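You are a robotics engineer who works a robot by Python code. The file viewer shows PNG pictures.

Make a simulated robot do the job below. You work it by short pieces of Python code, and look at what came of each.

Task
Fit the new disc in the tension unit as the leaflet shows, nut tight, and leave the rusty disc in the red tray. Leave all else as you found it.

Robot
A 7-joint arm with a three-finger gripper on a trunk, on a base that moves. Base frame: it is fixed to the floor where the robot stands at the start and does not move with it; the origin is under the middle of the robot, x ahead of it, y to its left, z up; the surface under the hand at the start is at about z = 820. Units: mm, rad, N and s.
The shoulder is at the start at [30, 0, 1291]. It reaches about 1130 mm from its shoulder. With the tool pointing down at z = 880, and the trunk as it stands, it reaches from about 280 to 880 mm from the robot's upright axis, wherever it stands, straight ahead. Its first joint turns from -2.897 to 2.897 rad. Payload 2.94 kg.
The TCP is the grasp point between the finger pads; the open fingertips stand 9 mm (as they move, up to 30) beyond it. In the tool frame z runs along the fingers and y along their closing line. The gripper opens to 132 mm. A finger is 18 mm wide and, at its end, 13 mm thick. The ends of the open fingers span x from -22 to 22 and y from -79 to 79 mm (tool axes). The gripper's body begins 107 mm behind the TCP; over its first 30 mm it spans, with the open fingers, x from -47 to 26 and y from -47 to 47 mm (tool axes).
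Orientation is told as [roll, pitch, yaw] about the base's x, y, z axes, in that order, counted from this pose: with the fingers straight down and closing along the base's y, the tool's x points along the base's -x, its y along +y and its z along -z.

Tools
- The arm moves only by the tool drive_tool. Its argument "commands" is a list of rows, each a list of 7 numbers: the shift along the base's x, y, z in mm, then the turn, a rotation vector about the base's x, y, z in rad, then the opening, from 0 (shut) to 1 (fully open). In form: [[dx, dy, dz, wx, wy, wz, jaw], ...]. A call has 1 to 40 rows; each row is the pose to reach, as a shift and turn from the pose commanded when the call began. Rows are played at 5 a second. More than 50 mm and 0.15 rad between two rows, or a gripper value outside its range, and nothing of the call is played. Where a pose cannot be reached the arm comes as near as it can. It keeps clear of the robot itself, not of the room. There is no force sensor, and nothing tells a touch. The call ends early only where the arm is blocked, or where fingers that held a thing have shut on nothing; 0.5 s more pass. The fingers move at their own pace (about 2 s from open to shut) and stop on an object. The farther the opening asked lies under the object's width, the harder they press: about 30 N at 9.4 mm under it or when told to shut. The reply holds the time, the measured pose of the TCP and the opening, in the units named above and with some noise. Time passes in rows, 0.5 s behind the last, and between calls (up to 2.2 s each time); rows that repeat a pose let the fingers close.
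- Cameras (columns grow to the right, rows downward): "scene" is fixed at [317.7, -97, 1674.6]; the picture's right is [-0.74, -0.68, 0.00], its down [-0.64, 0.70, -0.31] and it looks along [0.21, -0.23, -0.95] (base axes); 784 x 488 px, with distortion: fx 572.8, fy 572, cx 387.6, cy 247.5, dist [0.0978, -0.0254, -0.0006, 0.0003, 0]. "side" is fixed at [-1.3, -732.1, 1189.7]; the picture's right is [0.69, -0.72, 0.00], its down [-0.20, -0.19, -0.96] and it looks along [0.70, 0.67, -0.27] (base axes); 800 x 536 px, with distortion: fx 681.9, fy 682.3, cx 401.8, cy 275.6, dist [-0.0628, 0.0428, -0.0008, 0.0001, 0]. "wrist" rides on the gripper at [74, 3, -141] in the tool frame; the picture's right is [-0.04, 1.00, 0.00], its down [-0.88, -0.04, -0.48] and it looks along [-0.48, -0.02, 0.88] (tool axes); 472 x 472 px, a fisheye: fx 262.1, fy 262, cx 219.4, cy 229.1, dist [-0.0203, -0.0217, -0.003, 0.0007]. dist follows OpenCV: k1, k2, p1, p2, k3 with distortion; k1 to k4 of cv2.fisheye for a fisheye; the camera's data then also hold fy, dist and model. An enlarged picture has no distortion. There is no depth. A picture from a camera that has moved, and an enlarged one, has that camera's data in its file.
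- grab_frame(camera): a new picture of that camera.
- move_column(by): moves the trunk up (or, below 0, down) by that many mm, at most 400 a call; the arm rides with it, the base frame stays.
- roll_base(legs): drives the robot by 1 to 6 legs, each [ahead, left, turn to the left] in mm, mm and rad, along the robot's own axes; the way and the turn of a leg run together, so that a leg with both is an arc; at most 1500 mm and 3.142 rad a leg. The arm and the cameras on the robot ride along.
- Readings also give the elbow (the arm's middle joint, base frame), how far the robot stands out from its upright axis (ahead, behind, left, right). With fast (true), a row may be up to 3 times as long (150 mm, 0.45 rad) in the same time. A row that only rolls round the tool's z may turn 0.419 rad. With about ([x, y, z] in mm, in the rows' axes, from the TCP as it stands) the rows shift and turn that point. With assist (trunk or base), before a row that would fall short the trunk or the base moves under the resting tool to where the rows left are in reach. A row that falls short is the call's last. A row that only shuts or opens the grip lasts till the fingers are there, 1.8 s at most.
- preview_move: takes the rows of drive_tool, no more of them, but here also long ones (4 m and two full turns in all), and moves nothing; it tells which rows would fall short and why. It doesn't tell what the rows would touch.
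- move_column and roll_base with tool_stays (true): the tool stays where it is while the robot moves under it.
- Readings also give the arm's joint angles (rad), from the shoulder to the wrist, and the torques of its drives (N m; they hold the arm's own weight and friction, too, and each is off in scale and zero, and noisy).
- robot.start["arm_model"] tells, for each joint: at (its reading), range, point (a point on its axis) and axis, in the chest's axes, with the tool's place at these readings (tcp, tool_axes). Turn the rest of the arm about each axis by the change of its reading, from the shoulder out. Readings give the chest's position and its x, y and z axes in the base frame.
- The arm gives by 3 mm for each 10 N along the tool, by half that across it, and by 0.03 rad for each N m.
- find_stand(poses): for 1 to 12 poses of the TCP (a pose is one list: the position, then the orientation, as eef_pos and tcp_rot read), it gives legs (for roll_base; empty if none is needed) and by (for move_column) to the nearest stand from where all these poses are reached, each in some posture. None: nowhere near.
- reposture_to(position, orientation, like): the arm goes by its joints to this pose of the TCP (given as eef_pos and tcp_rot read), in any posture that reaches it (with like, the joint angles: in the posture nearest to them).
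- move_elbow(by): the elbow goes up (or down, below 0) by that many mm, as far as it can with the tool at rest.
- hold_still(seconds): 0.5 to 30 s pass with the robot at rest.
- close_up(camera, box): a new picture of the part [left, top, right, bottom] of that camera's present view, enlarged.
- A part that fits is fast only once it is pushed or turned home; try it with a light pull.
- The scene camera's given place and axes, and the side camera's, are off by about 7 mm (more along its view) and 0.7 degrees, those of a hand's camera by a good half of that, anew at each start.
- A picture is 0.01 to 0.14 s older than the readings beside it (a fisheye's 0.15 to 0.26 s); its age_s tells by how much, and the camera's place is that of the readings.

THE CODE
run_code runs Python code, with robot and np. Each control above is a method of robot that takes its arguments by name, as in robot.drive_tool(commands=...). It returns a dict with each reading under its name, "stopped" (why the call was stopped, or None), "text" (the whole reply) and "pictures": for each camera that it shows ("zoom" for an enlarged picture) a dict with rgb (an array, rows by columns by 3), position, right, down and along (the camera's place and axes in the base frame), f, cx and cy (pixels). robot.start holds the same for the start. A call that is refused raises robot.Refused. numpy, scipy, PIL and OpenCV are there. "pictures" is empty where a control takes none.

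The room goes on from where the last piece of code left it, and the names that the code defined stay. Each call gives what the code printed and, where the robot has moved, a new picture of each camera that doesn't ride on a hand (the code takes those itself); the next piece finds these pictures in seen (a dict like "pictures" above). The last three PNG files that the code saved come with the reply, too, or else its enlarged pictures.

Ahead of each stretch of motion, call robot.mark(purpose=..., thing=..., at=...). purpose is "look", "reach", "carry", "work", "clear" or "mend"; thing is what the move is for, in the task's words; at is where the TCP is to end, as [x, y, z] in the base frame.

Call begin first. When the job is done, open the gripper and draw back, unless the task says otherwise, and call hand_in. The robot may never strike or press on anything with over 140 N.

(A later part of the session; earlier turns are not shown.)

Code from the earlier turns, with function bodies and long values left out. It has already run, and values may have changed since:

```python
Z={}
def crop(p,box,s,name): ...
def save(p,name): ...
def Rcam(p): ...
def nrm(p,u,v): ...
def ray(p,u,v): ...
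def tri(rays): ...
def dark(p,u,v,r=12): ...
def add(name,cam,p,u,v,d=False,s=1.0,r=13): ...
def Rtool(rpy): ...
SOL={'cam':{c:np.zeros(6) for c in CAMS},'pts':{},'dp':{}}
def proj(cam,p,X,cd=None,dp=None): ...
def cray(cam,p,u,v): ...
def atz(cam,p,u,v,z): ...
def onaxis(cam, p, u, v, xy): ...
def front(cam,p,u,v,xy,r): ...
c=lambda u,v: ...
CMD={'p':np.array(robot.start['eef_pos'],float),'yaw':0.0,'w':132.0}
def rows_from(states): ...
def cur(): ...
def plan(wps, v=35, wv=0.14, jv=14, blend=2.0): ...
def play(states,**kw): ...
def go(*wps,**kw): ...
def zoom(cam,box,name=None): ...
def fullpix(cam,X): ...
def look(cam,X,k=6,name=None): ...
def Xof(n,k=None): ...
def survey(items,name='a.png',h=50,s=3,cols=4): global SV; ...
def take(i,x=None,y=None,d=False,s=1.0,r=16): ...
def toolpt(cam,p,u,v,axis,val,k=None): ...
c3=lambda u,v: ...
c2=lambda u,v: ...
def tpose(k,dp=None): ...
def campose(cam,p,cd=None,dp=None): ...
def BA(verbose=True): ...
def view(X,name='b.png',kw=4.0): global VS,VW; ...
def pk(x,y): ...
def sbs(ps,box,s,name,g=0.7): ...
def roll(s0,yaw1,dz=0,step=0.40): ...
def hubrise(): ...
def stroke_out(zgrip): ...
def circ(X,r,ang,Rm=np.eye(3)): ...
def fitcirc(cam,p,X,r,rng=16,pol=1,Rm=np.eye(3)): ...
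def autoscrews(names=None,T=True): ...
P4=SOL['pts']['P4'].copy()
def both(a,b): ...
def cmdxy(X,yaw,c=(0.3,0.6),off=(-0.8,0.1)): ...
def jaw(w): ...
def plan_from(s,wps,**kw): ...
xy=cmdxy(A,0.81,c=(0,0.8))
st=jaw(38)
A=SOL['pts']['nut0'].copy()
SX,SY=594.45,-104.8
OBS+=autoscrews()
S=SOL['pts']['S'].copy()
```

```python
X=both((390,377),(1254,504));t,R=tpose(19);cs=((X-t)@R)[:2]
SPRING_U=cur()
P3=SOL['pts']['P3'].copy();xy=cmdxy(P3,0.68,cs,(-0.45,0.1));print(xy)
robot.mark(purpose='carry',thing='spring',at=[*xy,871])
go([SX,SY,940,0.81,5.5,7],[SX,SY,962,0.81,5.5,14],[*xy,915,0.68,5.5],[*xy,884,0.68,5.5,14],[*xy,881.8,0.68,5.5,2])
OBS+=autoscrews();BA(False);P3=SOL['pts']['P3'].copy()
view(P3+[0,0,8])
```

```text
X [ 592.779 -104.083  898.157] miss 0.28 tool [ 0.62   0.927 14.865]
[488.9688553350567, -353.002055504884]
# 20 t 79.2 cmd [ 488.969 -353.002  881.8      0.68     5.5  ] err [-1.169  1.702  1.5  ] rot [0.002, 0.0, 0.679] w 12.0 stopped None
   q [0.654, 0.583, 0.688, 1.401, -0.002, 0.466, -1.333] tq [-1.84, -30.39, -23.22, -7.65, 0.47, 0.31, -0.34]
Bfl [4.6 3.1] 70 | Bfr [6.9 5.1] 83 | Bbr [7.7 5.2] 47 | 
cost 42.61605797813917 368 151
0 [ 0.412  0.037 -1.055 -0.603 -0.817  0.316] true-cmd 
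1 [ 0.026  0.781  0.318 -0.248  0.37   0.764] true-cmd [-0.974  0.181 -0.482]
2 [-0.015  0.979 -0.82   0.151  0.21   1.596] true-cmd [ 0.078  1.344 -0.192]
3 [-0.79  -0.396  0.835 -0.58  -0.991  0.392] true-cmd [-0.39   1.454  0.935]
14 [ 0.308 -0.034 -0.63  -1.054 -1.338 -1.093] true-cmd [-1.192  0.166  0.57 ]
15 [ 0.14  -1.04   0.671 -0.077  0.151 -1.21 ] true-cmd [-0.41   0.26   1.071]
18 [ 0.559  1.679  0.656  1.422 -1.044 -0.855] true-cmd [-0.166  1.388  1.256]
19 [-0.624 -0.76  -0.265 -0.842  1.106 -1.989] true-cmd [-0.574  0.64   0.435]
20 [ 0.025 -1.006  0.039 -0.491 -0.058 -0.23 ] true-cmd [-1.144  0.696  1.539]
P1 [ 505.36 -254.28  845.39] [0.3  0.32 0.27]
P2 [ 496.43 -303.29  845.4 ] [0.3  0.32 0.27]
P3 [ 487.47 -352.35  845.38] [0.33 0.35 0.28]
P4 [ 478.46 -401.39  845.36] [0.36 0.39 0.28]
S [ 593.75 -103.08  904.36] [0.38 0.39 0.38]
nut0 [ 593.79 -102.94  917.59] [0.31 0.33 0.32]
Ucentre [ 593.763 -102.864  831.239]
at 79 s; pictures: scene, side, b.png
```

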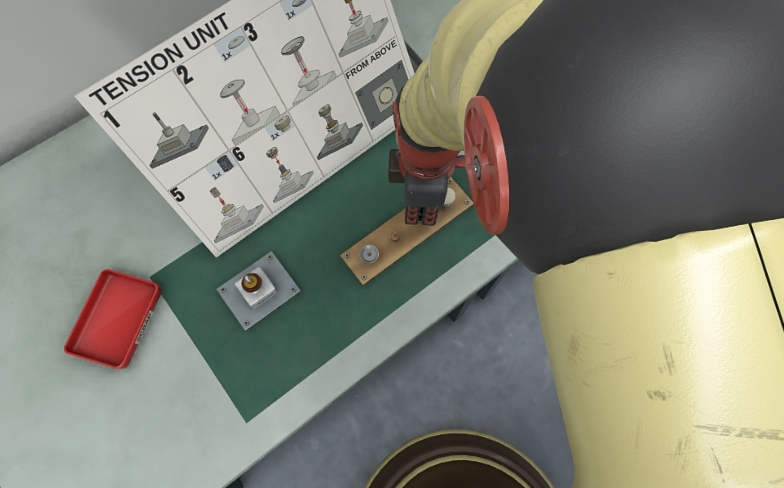

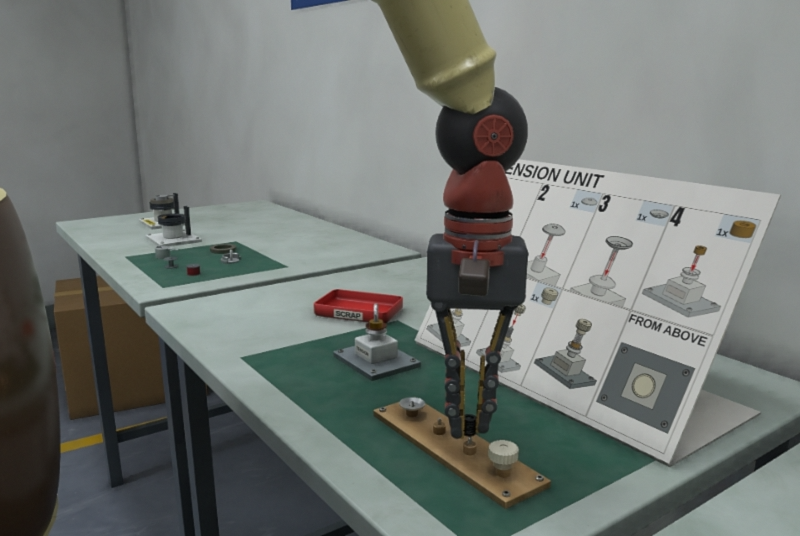

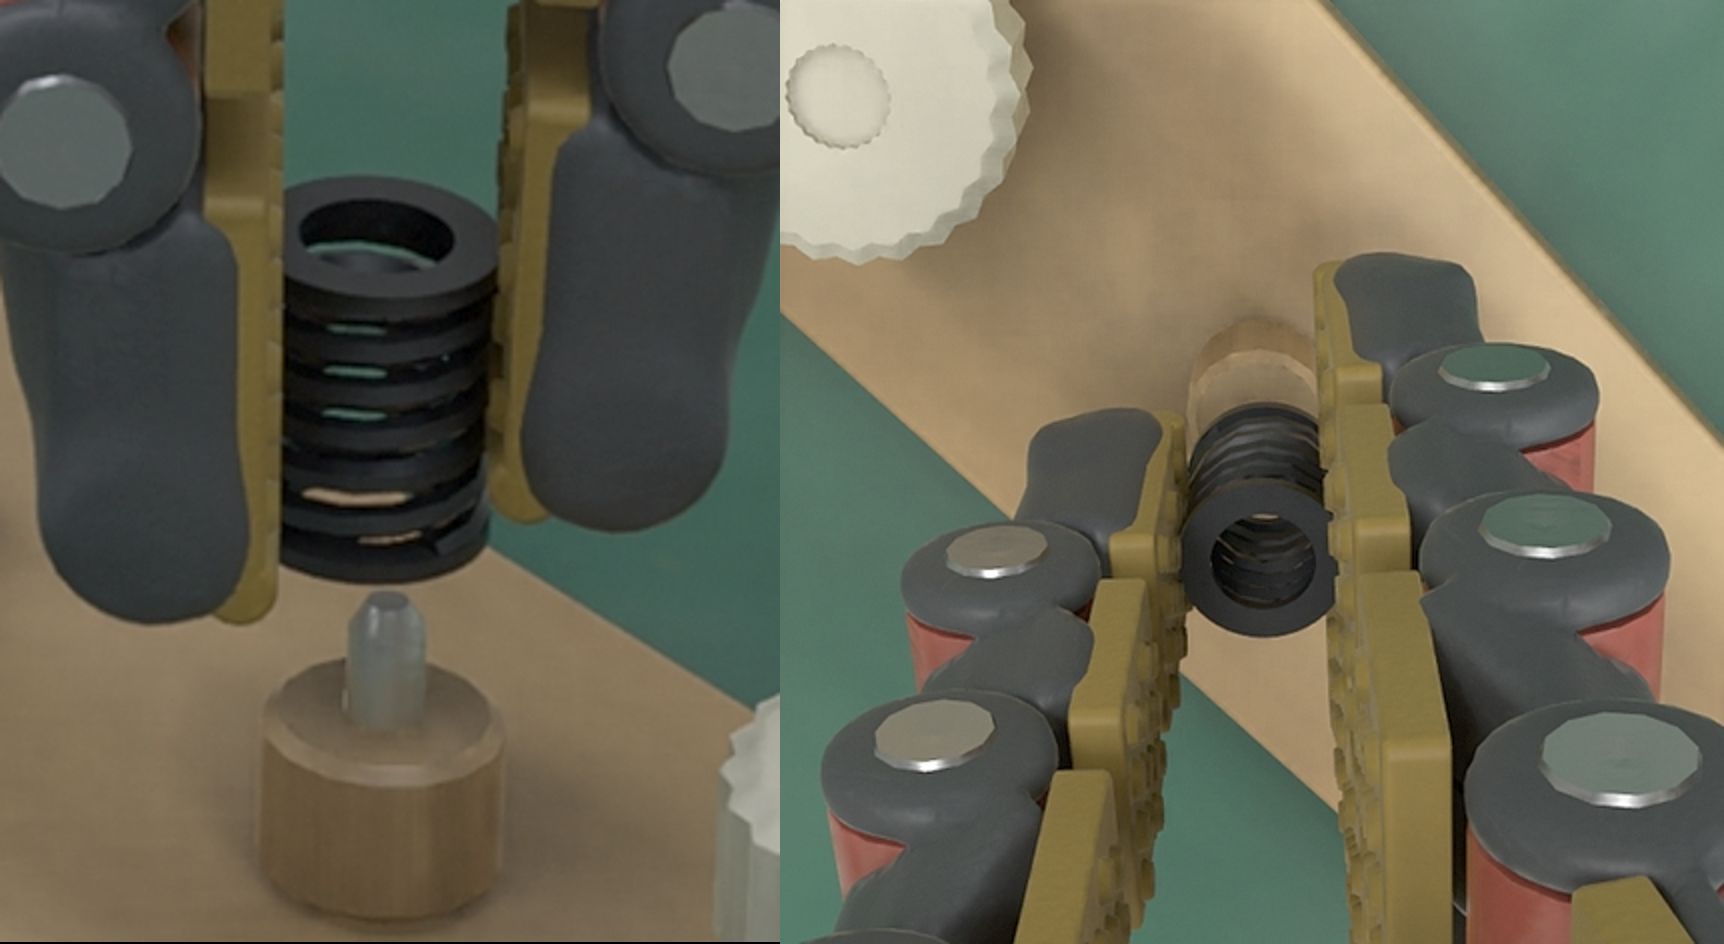

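```python
X=both((377,235),(1262.5,560));d=P3-X;zb=front(*pk(368,582),X,7.1);print(d,zb)
assert np.abs(d[:2]).max()<1.6 and 848<zb<852
p=CMD['p']+[d[0],d[1],838.35-zb]
go([p[0],p[1],CMD['p'][2]-3,0.68,5.5,3.5],[*p,0.68,5.5,3.5])
view(P3+[0,0,3])
```

```text
X [ 487.153 -351.362  868.166] miss 0.7 tool [-0.074  1.133 15.175]
[  0.317  -0.991 -22.785] 850.28820075921
# 21 t 80.6 cmd [ 489.286 -353.993  869.862    0.68     5.5  ] err [-0.986  0.893  1.638] rot [0.004, 0.0, 0.679] w 12.0 stopped None
   q [0.658, 0.606, 0.689, 1.386, 0.0, 0.457, -1.337] tq [-1.78, -30.47, -22.94, -7.59, 0.38, 0.31, -0.34]
at 81 s; pictures: scene, side, b.png
```

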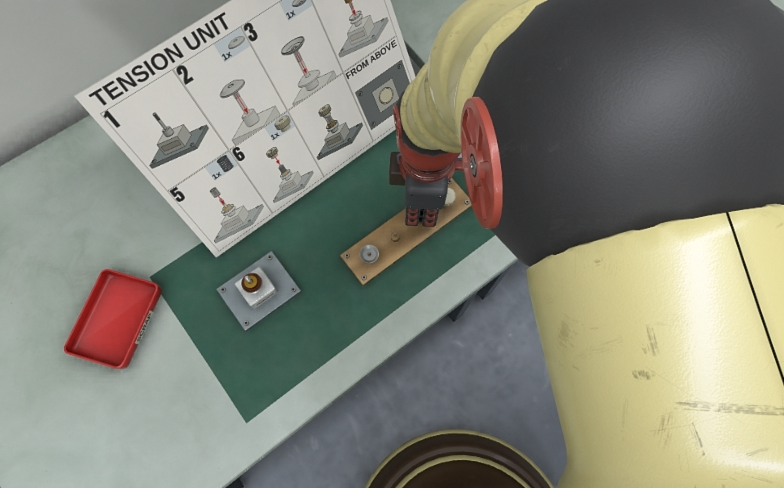

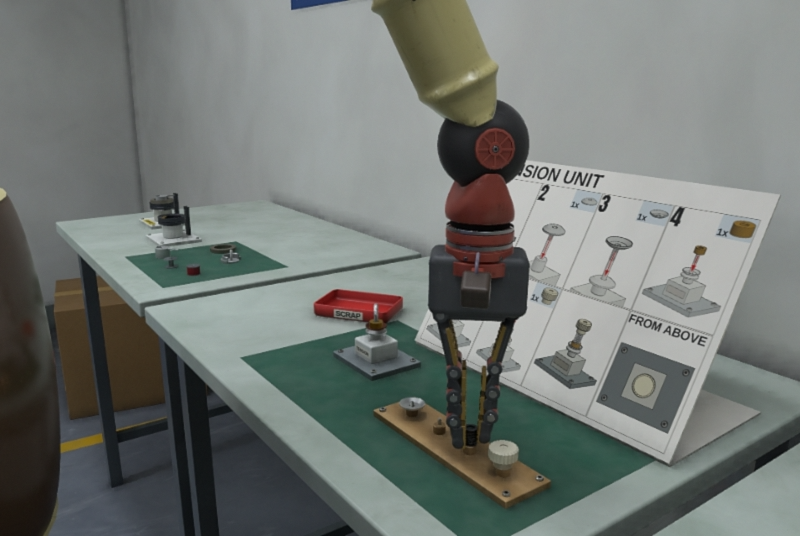

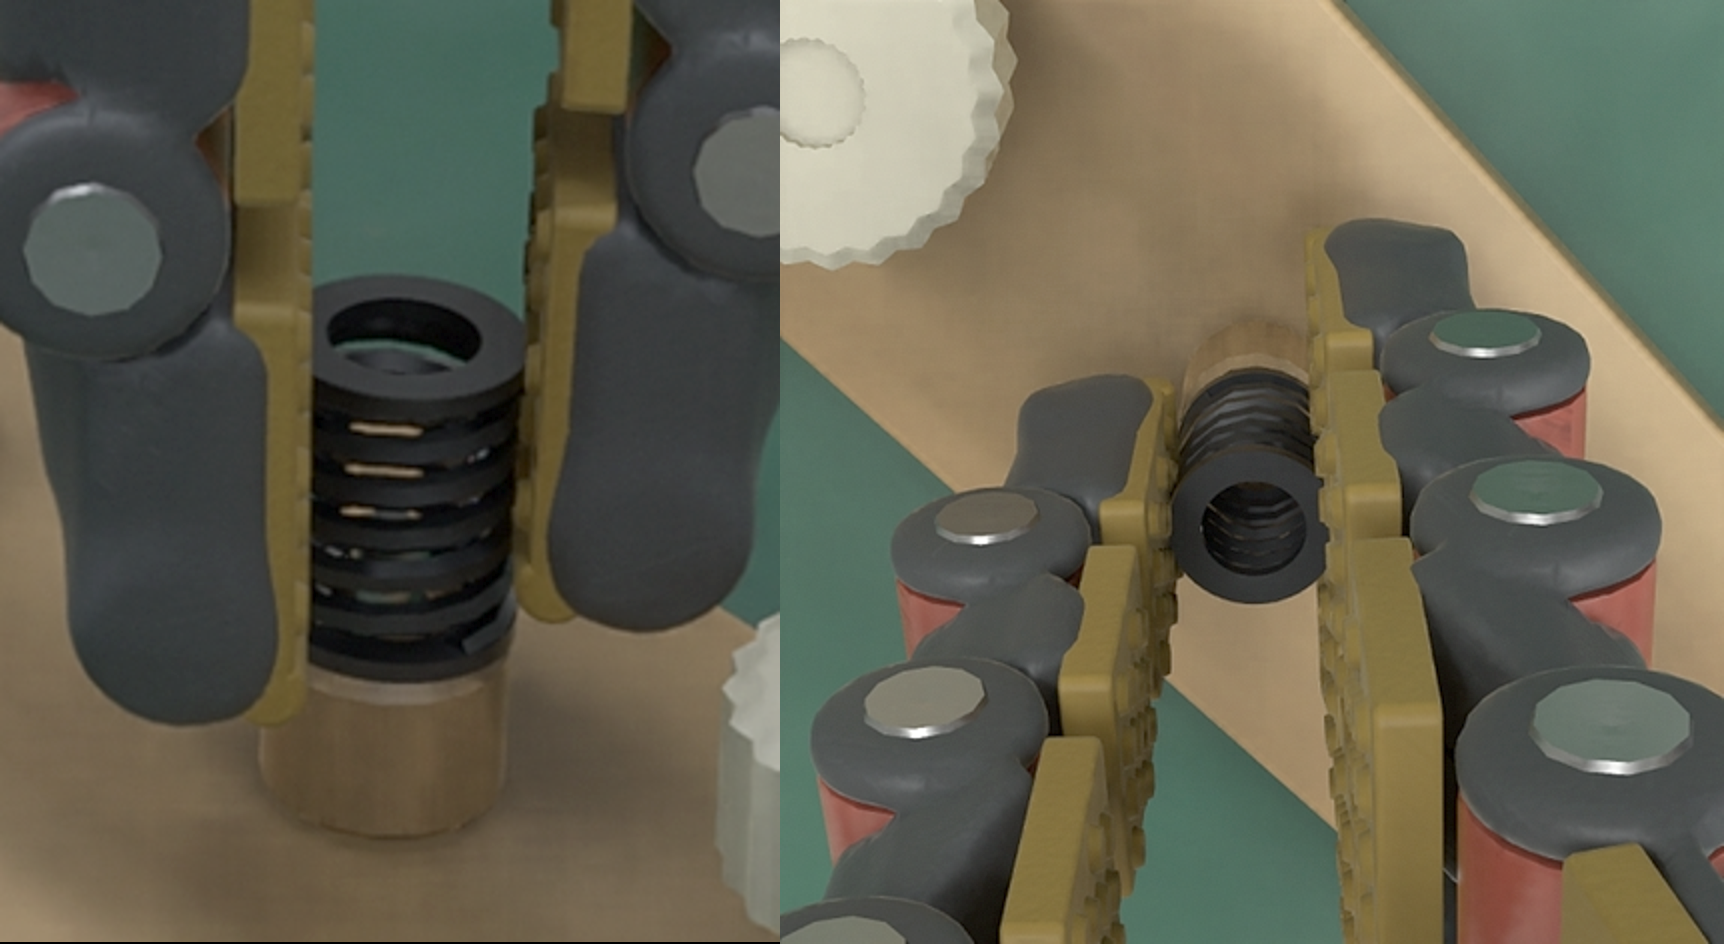

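```python
SPRINGPEG=cur();p=CMD['p'].copy()
robot.mark(purpose='clear',thing='spring',at=[p[0],p[1],897])
st=jaw(26);play(st+plan_from(st[-1],[[p[0],p[1],897,0.68,26,14]],blend=1.0))
xy=[594.6,-104.5]
robot.mark(purpose='reach',thing='spacer',at=[*xy,904])
go([505,-305,935,0.70,26],[*xy,955,0.81,26],[*xy,908,0.81,26,13],[*xy,905.8,0.81,26,2.2])
OBS+=autoscrews();BA(False);S=SOL['pts']['S'].copy()
view([S[0],S[1],885])
```

```text
# 22 t 82.5 cmd [ 489.286 -353.993  897.       0.68    26.   ] err [-2.086  2.193  0.8  ] rot [0.004, 0.0, 0.679] w 25.9 stopped None
   q [0.658, 0.559, 0.681, 1.415, 0.0, 0.487, -1.337] tq [-1.68, -29.42, -23.89, -8.32, 0.4, 0.42, -0.33]
# 23 t 86.5 cmd [ 594.6  -104.5   905.8     0.81   26.  ] err [-1.4 -1.1  0.5] rot [0.003, -0.003, 0.804] w 25.9 stopped None
   q [0.187, 0.525, 0.684, 1.442, 0.012, 0.485, -1.004] tq [-1.53, -29.41, -23.14, -7.95, 0.46, 0.28, -0.34]
Ufr [ -9.8 -15.6] 85 | Ubr [-10.2 -15.2] 48 | Ubl [-10.1 -14.2] 58 | Bbl [-5.4 -9.7] 96 | 
cost 48.05698319899768 382 157
0 [ 0.448 -0.016 -1.201 -0.719 -0.747  0.113] true-cmd 
1 [ 0.004  0.608  0.169 -0.259  0.439  0.596] true-cmd [-0.996  0.008 -0.631]
2 [-0.074  0.715 -0.95   0.101  0.176  1.429] true-cmd [ 0.02   1.08  -0.322]
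3 [-0.832 -0.656  0.758 -0.73  -0.96   0.282] true-cmd [-0.432  1.194  0.858]
14 [ 0.265 -0.295 -0.764 -1.221 -1.305 -1.291] true-cmd [-1.235 -0.095  0.436]
15 [ 0.095 -1.152  0.62  -0.185  0.218 -1.368] true-cmd [-0.455  0.148  1.02 ]
18 [ 0.484  1.378  0.559  1.329 -1.021 -1.07 ] true-cmd [-0.241  1.088  1.159]
19 [-0.699 -1.058 -0.36  -0.946  1.139 -2.201] true-cmd [-0.649  0.342  0.34 ]
20 [-0.022 -1.148 -0.015 -0.562 -0.043 -0.369] true-cmd [-1.191  0.554  1.485]
23 [ 0.345  2.178  0.849  0.653 -0.171  1.266] true-cmd [-1.055  1.078  1.349]
P1 [ 505.32 -254.46  845.4 ] [0.29 0.31 0.27]
P2 [ 496.39 -303.44  845.41] [0.3  0.32 0.27]
P3 [ 487.43 -352.48  845.38] [0.32 0.35 0.28]
P4 [ 478.43 -401.49  845.36] [0.36 0.39 0.28]
S [ 593.68 -103.37  904.32] [0.36 0.38 0.38]
nut0 [ 593.72 -103.21  917.54] [0.3  0.32 0.32]
Ucentre [ 593.692 -103.153  831.235]
at 87 s; pictures: scene, side, b.png
```

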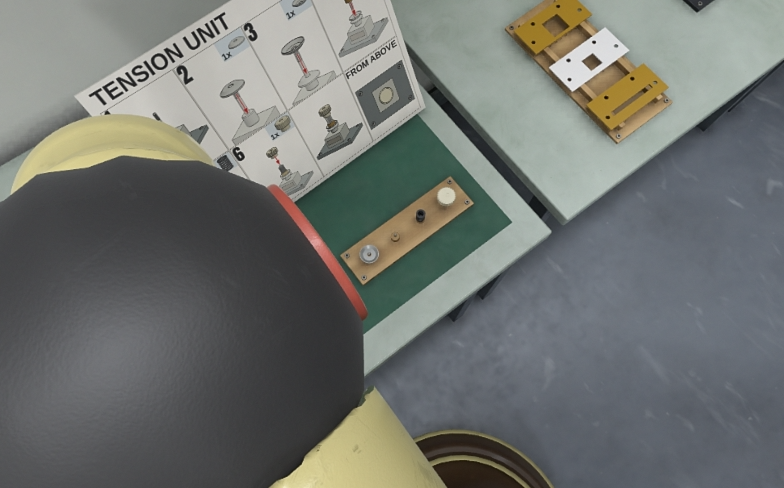

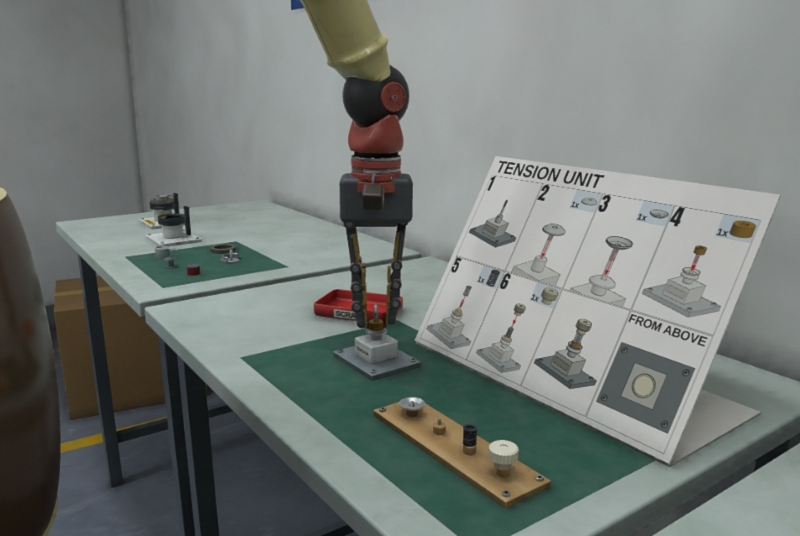

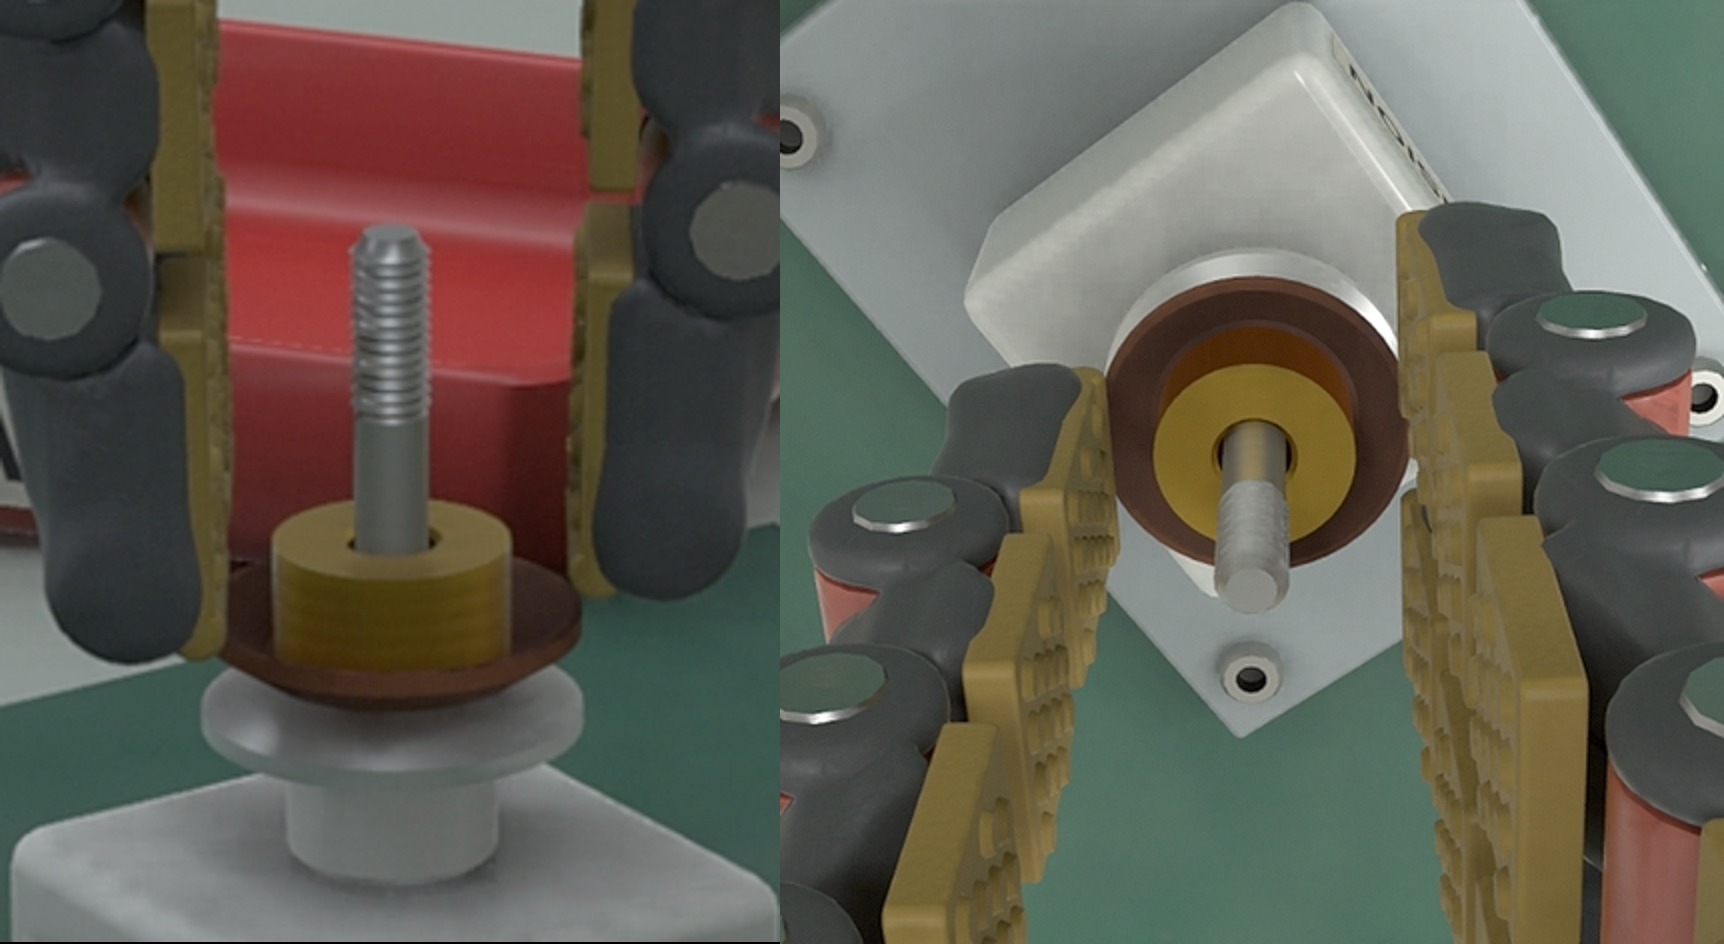

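```python
both((390,231),(1251,586));X=both((392,539),(1254.5,455))
t,R=tpose(23)
for a in [toolpt(*pk(200,660),0,22),toolpt(*pk(595,598),0,9),toolpt(*pk(130,664),0,22),toolpt(*pk(668,600),0,9)]: print(a,t+R@a)
print('rim',front(*pk(392,681),S,14.45),front(*pk(392,699),S,14.45),'low',front(*pk(392,767),S,14.45),'spacer',front(*pk(392,579),S,9))
print('hole',atz(*pk(1212,452),879.5)-atz(*pk(1297,452),879.5),atz(*pk(1217,452),879.1)-atz(*pk(1292,452),879.1),'stud',onaxis(*pk(355,470),S),onaxis(*pk(428,470),S),onaxis(*pk(351,300),S),onaxis(*pk(431,300),S))
```

```text
X [ 593.381 -103.631  904.375] miss 0.1 tool [ 0.275 -0.035  2.773]
X [ 593.493 -103.491  879.761] miss 0.14 tool [ 0.184 -0.101 27.387]
[22.    13.961 28.786] [ 568.238 -109.47   878.331]
[  9.    -15.402  28.906] [ 598.417 -120.442  878.159]
[22.    19.129 29.076] [ 564.512 -105.888  878.057]
[  9.    -20.879  29.092] [ 602.366 -124.236  877.955]
rim 873.6969373076015 872.2645659670044 low 866.8420103923902 spacer 879.782886523863
hole [ 5.226 -5.483  0.   ] [ 4.623 -4.85   0.   ] stud (np.float64(-2.737709410567692), np.float64(885.2468569460495)) (np.float64(2.770607046289573), np.float64(885.1963867699981)) (np.float64(-2.946290168546254), np.float64(898.8024123746987)) (np.float64(3.0654146217832863), np.float64(898.7511474832829))
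at 87 s; pictures: none, as the robot has not moved
```

```python
print(VS['age_s'],VW['age_s'])
play([np.array([594.7,-104.7,904.3,0.81,26])]*2)
OBS+=autoscrews();BA(False);S=SOL['pts']['S'].copy()
view([S[0],S[1],885]);print(VS['age_s'],VW['age_s'])
```

```text
0.038 0.239
# 24 t 87.3 cmd [ 594.7  -104.7   904.3     0.81   26.  ] err [-0.6  1.2  1.4] rot [0.003, -0.003, 0.804] w 25.9 stopped None
   q [0.187, 0.529, 0.684, 1.44, 0.012, 0.483, -1.004] tq [-1.39, -28.8, -23.58, -8.25, 0.51, 0.43, -0.34]
Ufl [-1.2  5.5] 45 | Ufr [-0.2  6.1] 83 | Ubr [-0.3  4.9] 53 | Ubl [-1.5  4.6] 62 | Bbl [0.6 3.9] 105 | 
cost 49.17222005648454 398 163
0 [ 0.425  0.013 -1.167 -0.695 -0.787  0.028] true-cmd 
1 [ 0.042  0.652  0.201 -0.252  0.395  0.496] true-cmd [-0.958  0.052 -0.599]
2 [ 0.006  0.781 -0.927  0.12   0.169  1.311] true-cmd [ 0.1    1.146 -0.299]
3 [-0.751 -0.591  0.775 -0.72  -0.974  0.162] true-cmd [-0.351  1.259  0.875]
14 [ 0.347 -0.227 -0.746 -1.192 -1.308 -1.461] true-cmd [-1.153 -0.027  0.454]
15 [ 0.119 -1.132  0.613 -0.152  0.189 -1.465] true-cmd [-0.431  0.168  1.013]
18 [ 0.586  1.462  0.552  1.287 -1.052 -1.267] true-cmd [-0.14   1.172  1.152]
19 [-0.6   -0.979 -0.356 -0.917  1.155 -2.359] true-cmd [-0.55   0.421  0.344]
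20 [ 0.011 -1.116 -0.023 -0.536 -0.058 -0.461] true-cmd [-1.158  0.586  1.477]
23 [ 0.448  2.263  0.84   0.606 -0.189  1.065] true-cmd [-0.952  1.163  1.34 ]
24 [-0.589 -0.389 -0.073 -0.121  0.034  1.303] true-cmd [-1.189  0.811  1.327]
P1 [ 505.36 -254.42  845.4 ] [0.28 0.3  0.27]
P2 [ 496.43 -303.41  845.41] [0.29 0.32 0.27]
P3 [ 487.46 -352.45  845.39] [0.32 0.35 0.28]
P4 [ 478.44 -401.47  845.37] [0.36 0.39 0.28]
S [ 593.77 -103.29  904.34] [0.35 0.36 0.38]
nut0 [ 593.81 -103.14  917.56] [0.28 0.3  0.31]
Ucentre [ 593.783 -103.081  831.238]
0.035 0.235
at 87 s; pictures: scene, side, b.png
```

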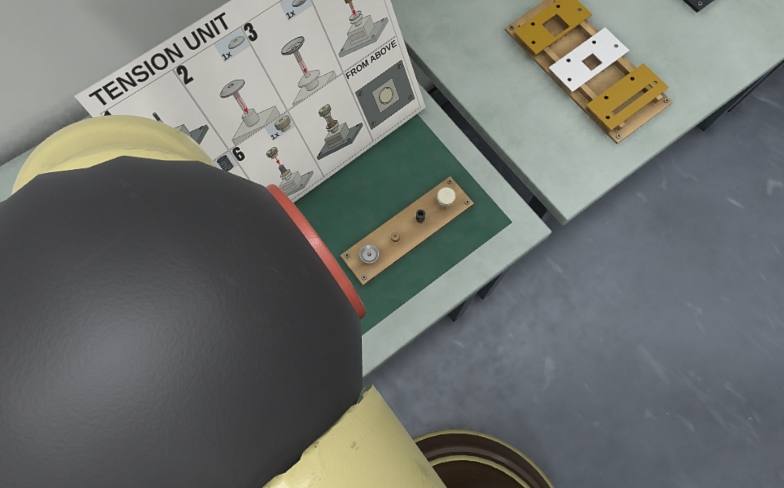

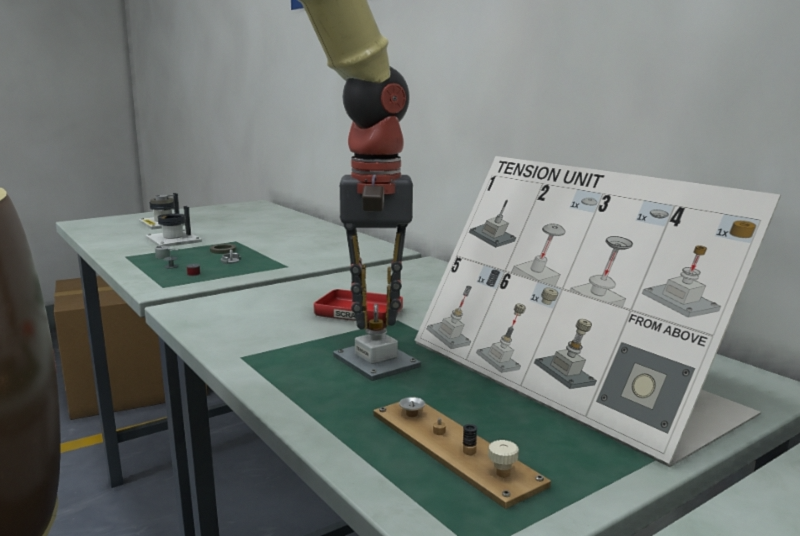

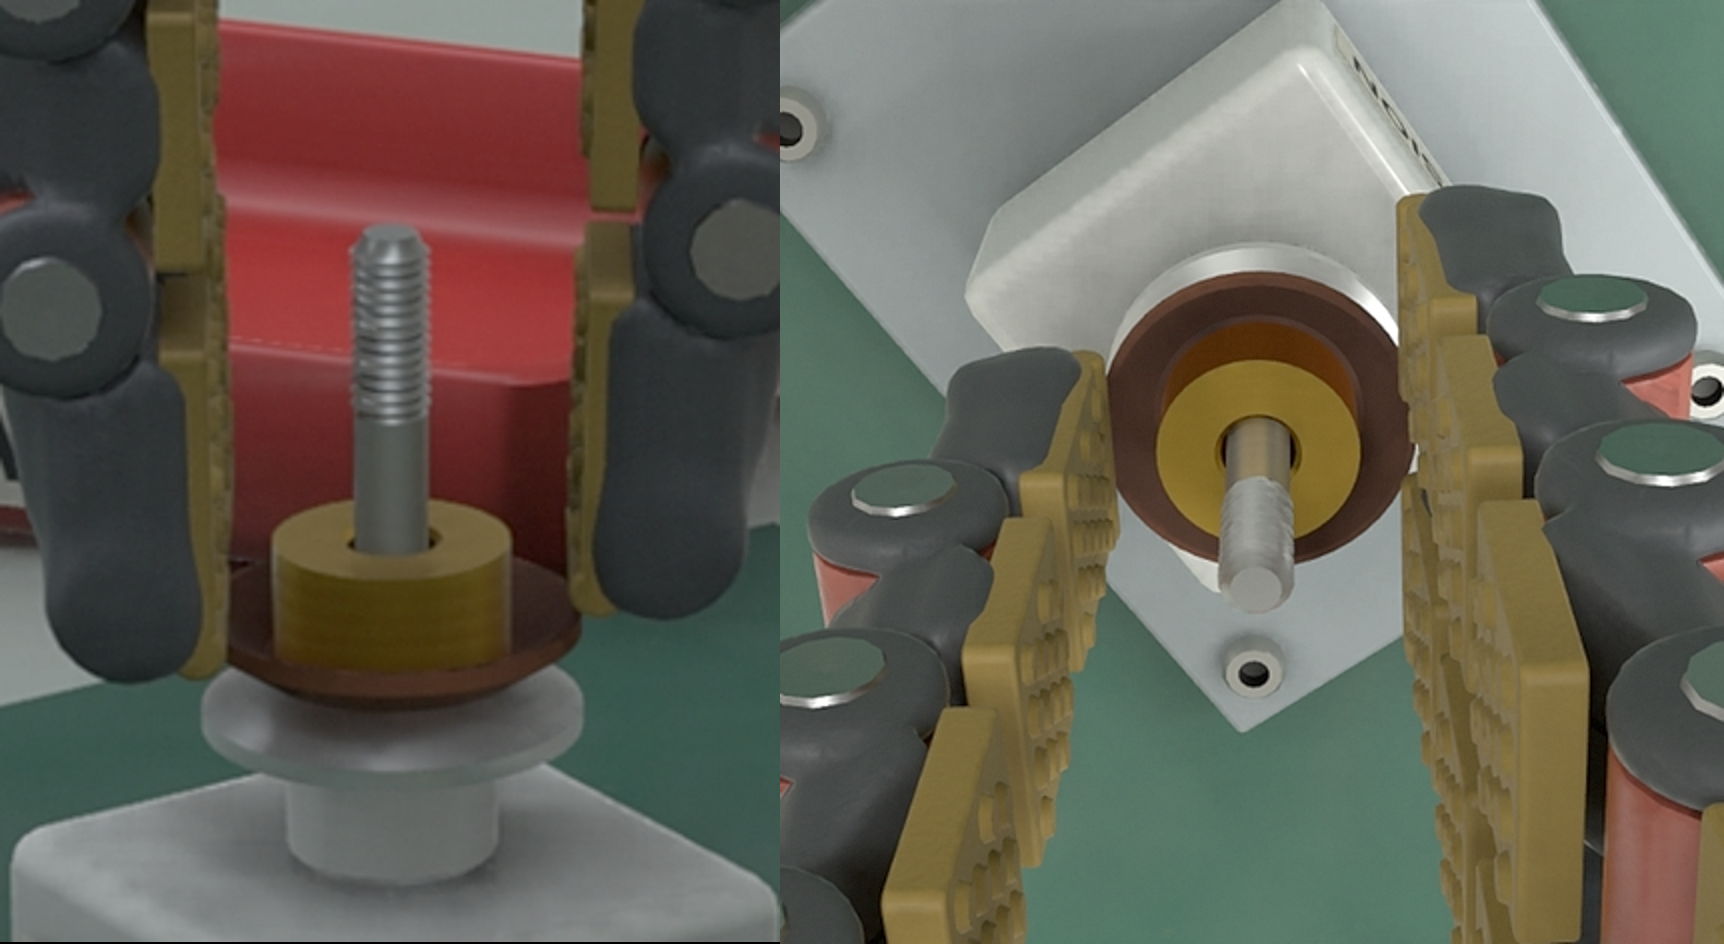

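```python
both((392,539),(1258,452))
SX,SY=595.25,-105.05
play([np.array([SX,SY,902.5,0.81,22]),np.array([SX,SY,902.5,0.81,10.5])])
OBS+=autoscrews();BA(False);S=SOL['pts']['S'].copy()
view([S[0],S[1],885])
```

```text
X [ 593.688 -103.282  879.713] miss 0.17 tool [-0.486  0.216 25.917]
# 25 t 88.4 cmd [ 595.25 -105.05  902.5     0.81   10.5 ] err [-1.45  1.25 -0.2 ] rot [0.005, -0.001, 0.804] w 16.5 stopped None
   q [0.187, 0.536, 0.684, 1.435, 0.012, 0.483, -1.002] tq [-1.5, -29.13, -23.89, -8.54, 0.4, 0.34, -0.36]
Ufl [ 2.8 -2.3] 96 | Ufr [ 5.3 -0.4] 86 | Ubr [ 6.1 -2.4] 51 | Ubl [ 4. -4.] 70 | Bbl [4.4 1.3] 106 | 
cost 51.21088324561741 414 169
0 [ 0.379  0.023 -1.228 -0.699 -0.697  0.017] true-cmd 
1 [ 0.01   0.701  0.125 -0.202  0.434  0.437] true-cmd [-0.99   0.101 -0.675]
2 [-0.023  0.849 -1.02   0.122  0.198  1.238] true-cmd [ 0.071  1.214 -0.392]
3 [-0.782 -0.523  0.682 -0.731 -0.959  0.098] true-cmd [-0.382  1.327  0.782]
14 [ 0.317 -0.161 -0.839 -1.181 -1.255 -1.556] true-cmd [-1.183  0.039  0.361]
15 [ 0.079 -1.104  0.527 -0.218  0.241 -1.528] true-cmd [-0.471  0.196  0.927]
18 [ 0.553  1.544  0.443  1.21  -0.939 -1.371] true-cmd [-0.172  1.254  1.043]
19 [-0.632 -0.897 -0.466 -0.996  1.268 -2.478] true-cmd [-0.582  0.503  0.234]
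20 [-0.031 -1.08  -0.115 -0.567 -0.04  -0.518] true-cmd [-1.2    0.622  1.385]
23 [ 0.414  2.347  0.729  0.505 -0.088  0.959] true-cmd [-0.986  1.247  1.229]
24 [-0.621 -0.307 -0.183 -0.197  0.148  1.186] true-cmd [-1.221  0.893  1.217]
25 [ 0.358 -0.468  1.005  0.374 -0.764  1.226] true-cmd [-1.092  0.782  0.805]
P1 [ 505.32 -254.37  845.41] [0.28 0.3  0.27]
P2 [ 496.39 -303.37  845.42] [0.29 0.31 0.27]
P3 [ 487.42 -352.42  845.39] [0.32 0.34 0.28]
P4 [ 478.41 -401.45  845.37] [0.36 0.38 0.28]
S [ 593.74 -103.21  904.34] [0.34 0.34 0.38]
nut0 [ 593.77 -103.07  917.57] [0.27 0.28 0.31]
Ucentre [ 593.745 -103.007  831.232]
at 88 s; pictures: scene, side, b.png
```

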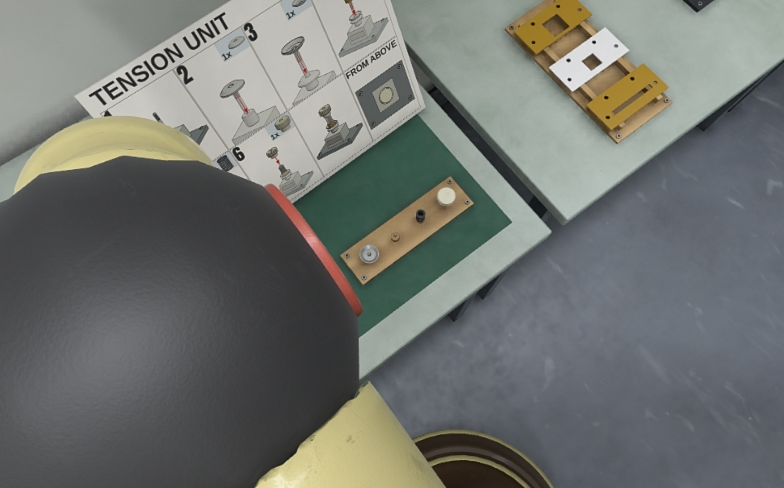

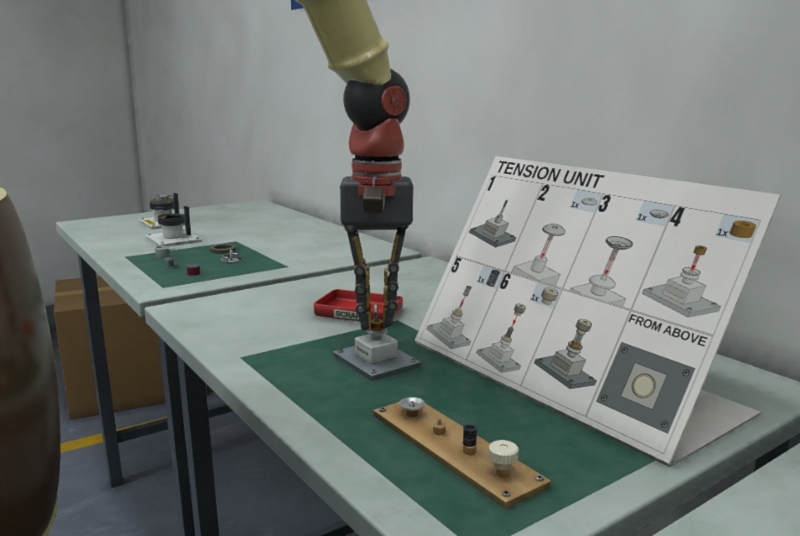

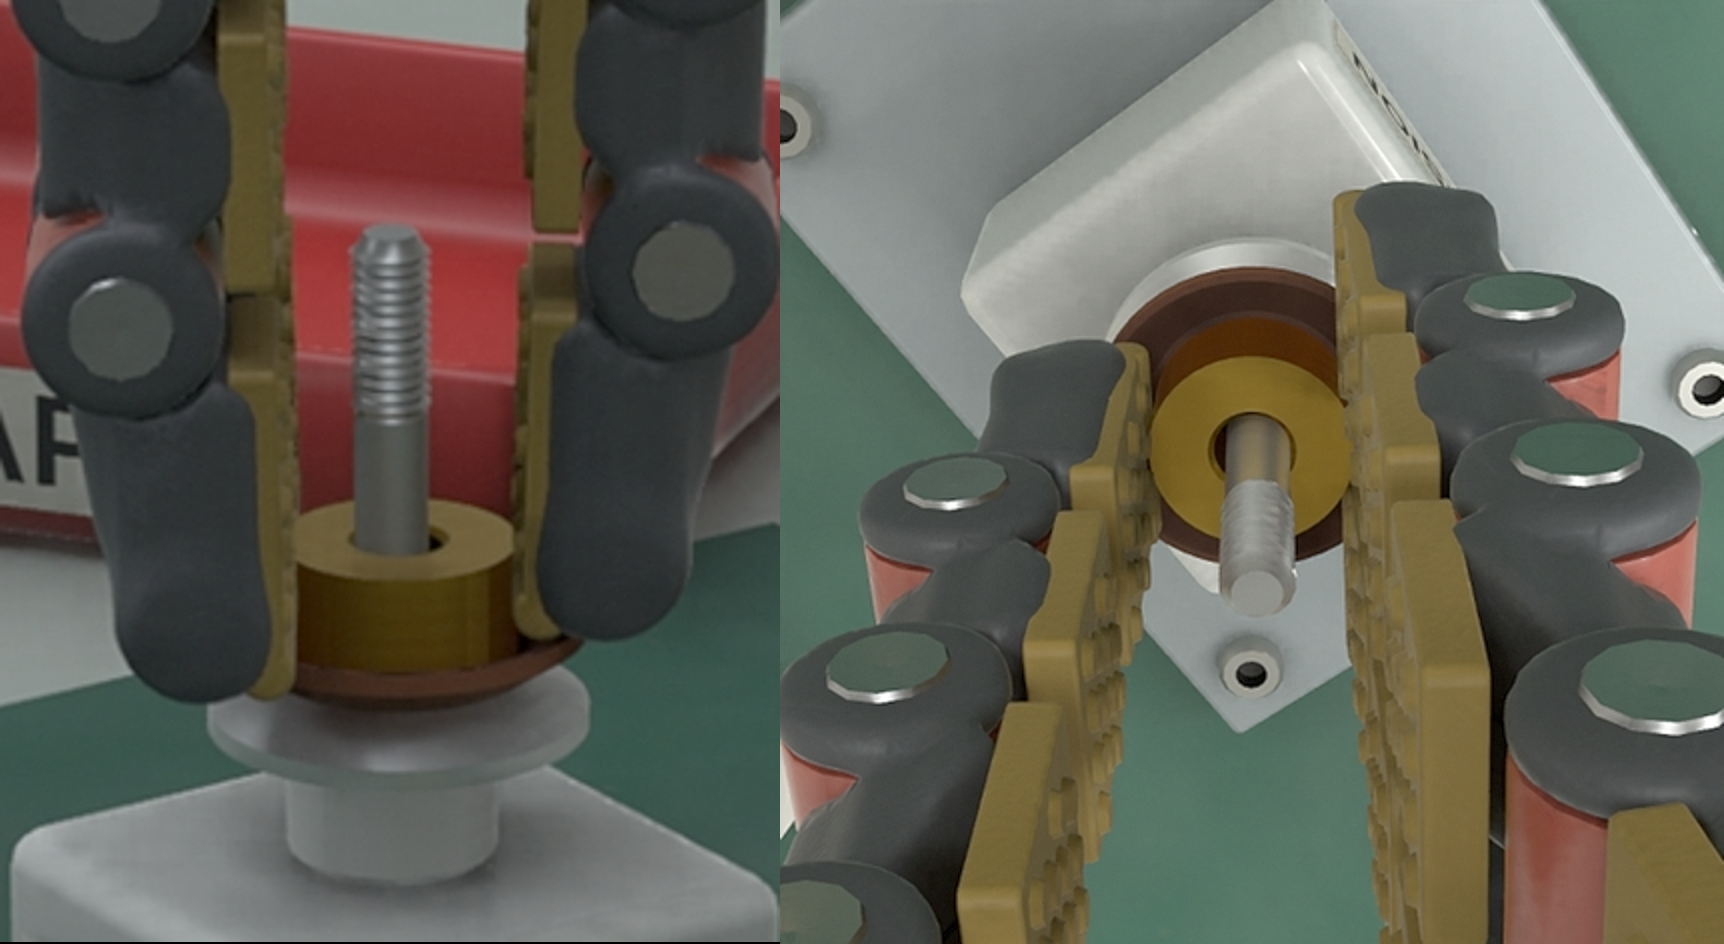

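```python
X=both((398,540),(1252.5,447));t,R=tpose(25);cs=((X-t)@R)[:2]
SPACER_U=cur()
P2=SOL['pts']['P2'].copy();xy=cmdxy(P2,0.80,cs,(-0.8,0.4));print(xy)
robot.mark(purpose='carry',thing='spacer',at=[*xy,870.5])
SX,SY=594.9,-104.7
go([SX,SY,906,0.81,10.5,4],[SX,SY,939,0.81,10.5,6],[SX,SY,960,0.81,10.5,14],[*xy,915,0.80,10.5],[*xy,883,0.80,10.5,14],[*xy,881,0.80,10.5,2])
OBS+=autoscrews();BA(False);P2=SOL['pts']['P2'].copy()
view(P2+[0,0,8])
s5=zoom('side',[310,290,443,379]);sbs([Z['su'],s5],(320,60,480,320),4,'a.png')
```

```text
X [ 593.514 -104.046  879.889] miss 0.12 tool [ 0.328  0.507 23.418]
[497.77792961615506, -303.88588508485805]
# 26 t 92.7 cmd [ 497.778 -303.886  881.       0.8     10.5  ] err [-0.878 -0.114 -0.4  ] rot [0.002, 0.002, 0.796] w 16.5 stopped None
   q [0.579, 0.545, 0.716, 1.452, 0.0, 0.428, -1.379] tq [-1.22, -29.73, -22.95, -7.63, 0.28, 0.28, -0.4]
Ubr [-2.1 -6.2] 81 | Bfr [4.6 7. ] 88 | Bbr [6.5 5.1] 51 | 
cost 55.632039907599996 426 175
0 [ 0.441  0.076 -1.376 -0.723 -0.652 -0.034] true-cmd 
1 [ 0.042  0.74  -0.023 -0.044  0.346  0.357] true-cmd [-0.958  0.14  -0.823]
2 [ 0.019  0.905 -1.159  0.211  0.104  1.125] true-cmd [ 0.113  1.27  -0.532]
3 [-0.723 -0.459  0.581 -0.701 -0.997  0.049] true-cmd [-0.323  1.391  0.681]
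14 [ 0.36  -0.112 -0.974 -1.092 -1.364 -1.693] true-cmd [-1.14   0.088  0.226]
15 [ 0.158 -1.012  0.402 -0.474  0.268 -1.649] true-cmd [-0.392  0.288  0.802]
18 [ 0.593  1.595  0.317  1.242 -0.963 -1.442] true-cmd [-0.132  1.305  0.917]
19 [-0.59  -0.846 -0.594 -0.961  1.246 -2.552] true-cmd [-0.54   0.554  0.106]
20 [ 0.046 -0.992 -0.264 -0.724 -0.095 -0.603] true-cmd [-1.123  0.71   1.236]
23 [ 0.457  2.401  0.601  0.533 -0.103  0.888] true-cmd [-0.943  1.301  1.101]
24 [-0.578 -0.255 -0.312 -0.161  0.132  1.114] true-cmd [-1.178  0.945  1.088]
25 [ 0.401 -0.415  0.875  0.406 -0.781  1.153] true-cmd [-1.049  0.835  0.675]
26 [-0.591 -0.533  1.943  0.601 -0.501  1.164] true-cmd [-1.469 -0.647  1.543]
P1 [ 505.38 -254.31  845.41] [0.27 0.28 0.27]
P2 [ 496.45 -303.3   845.42] [0.28 0.29 0.27]
P3 [ 487.49 -352.35  845.4 ] [0.31 0.33 0.28]
P4 [ 478.48 -401.38  845.38] [0.34 0.36 0.28]
S [ 593.78 -103.16  904.34] [0.33 0.34 0.38]
nut0 [ 593.82 -103.01  917.57] [0.27 0.28 0.31]
Ucentre [ 593.792 -102.945  831.223]
at 93 s; pictures: scene, side, b.png, a.png
```

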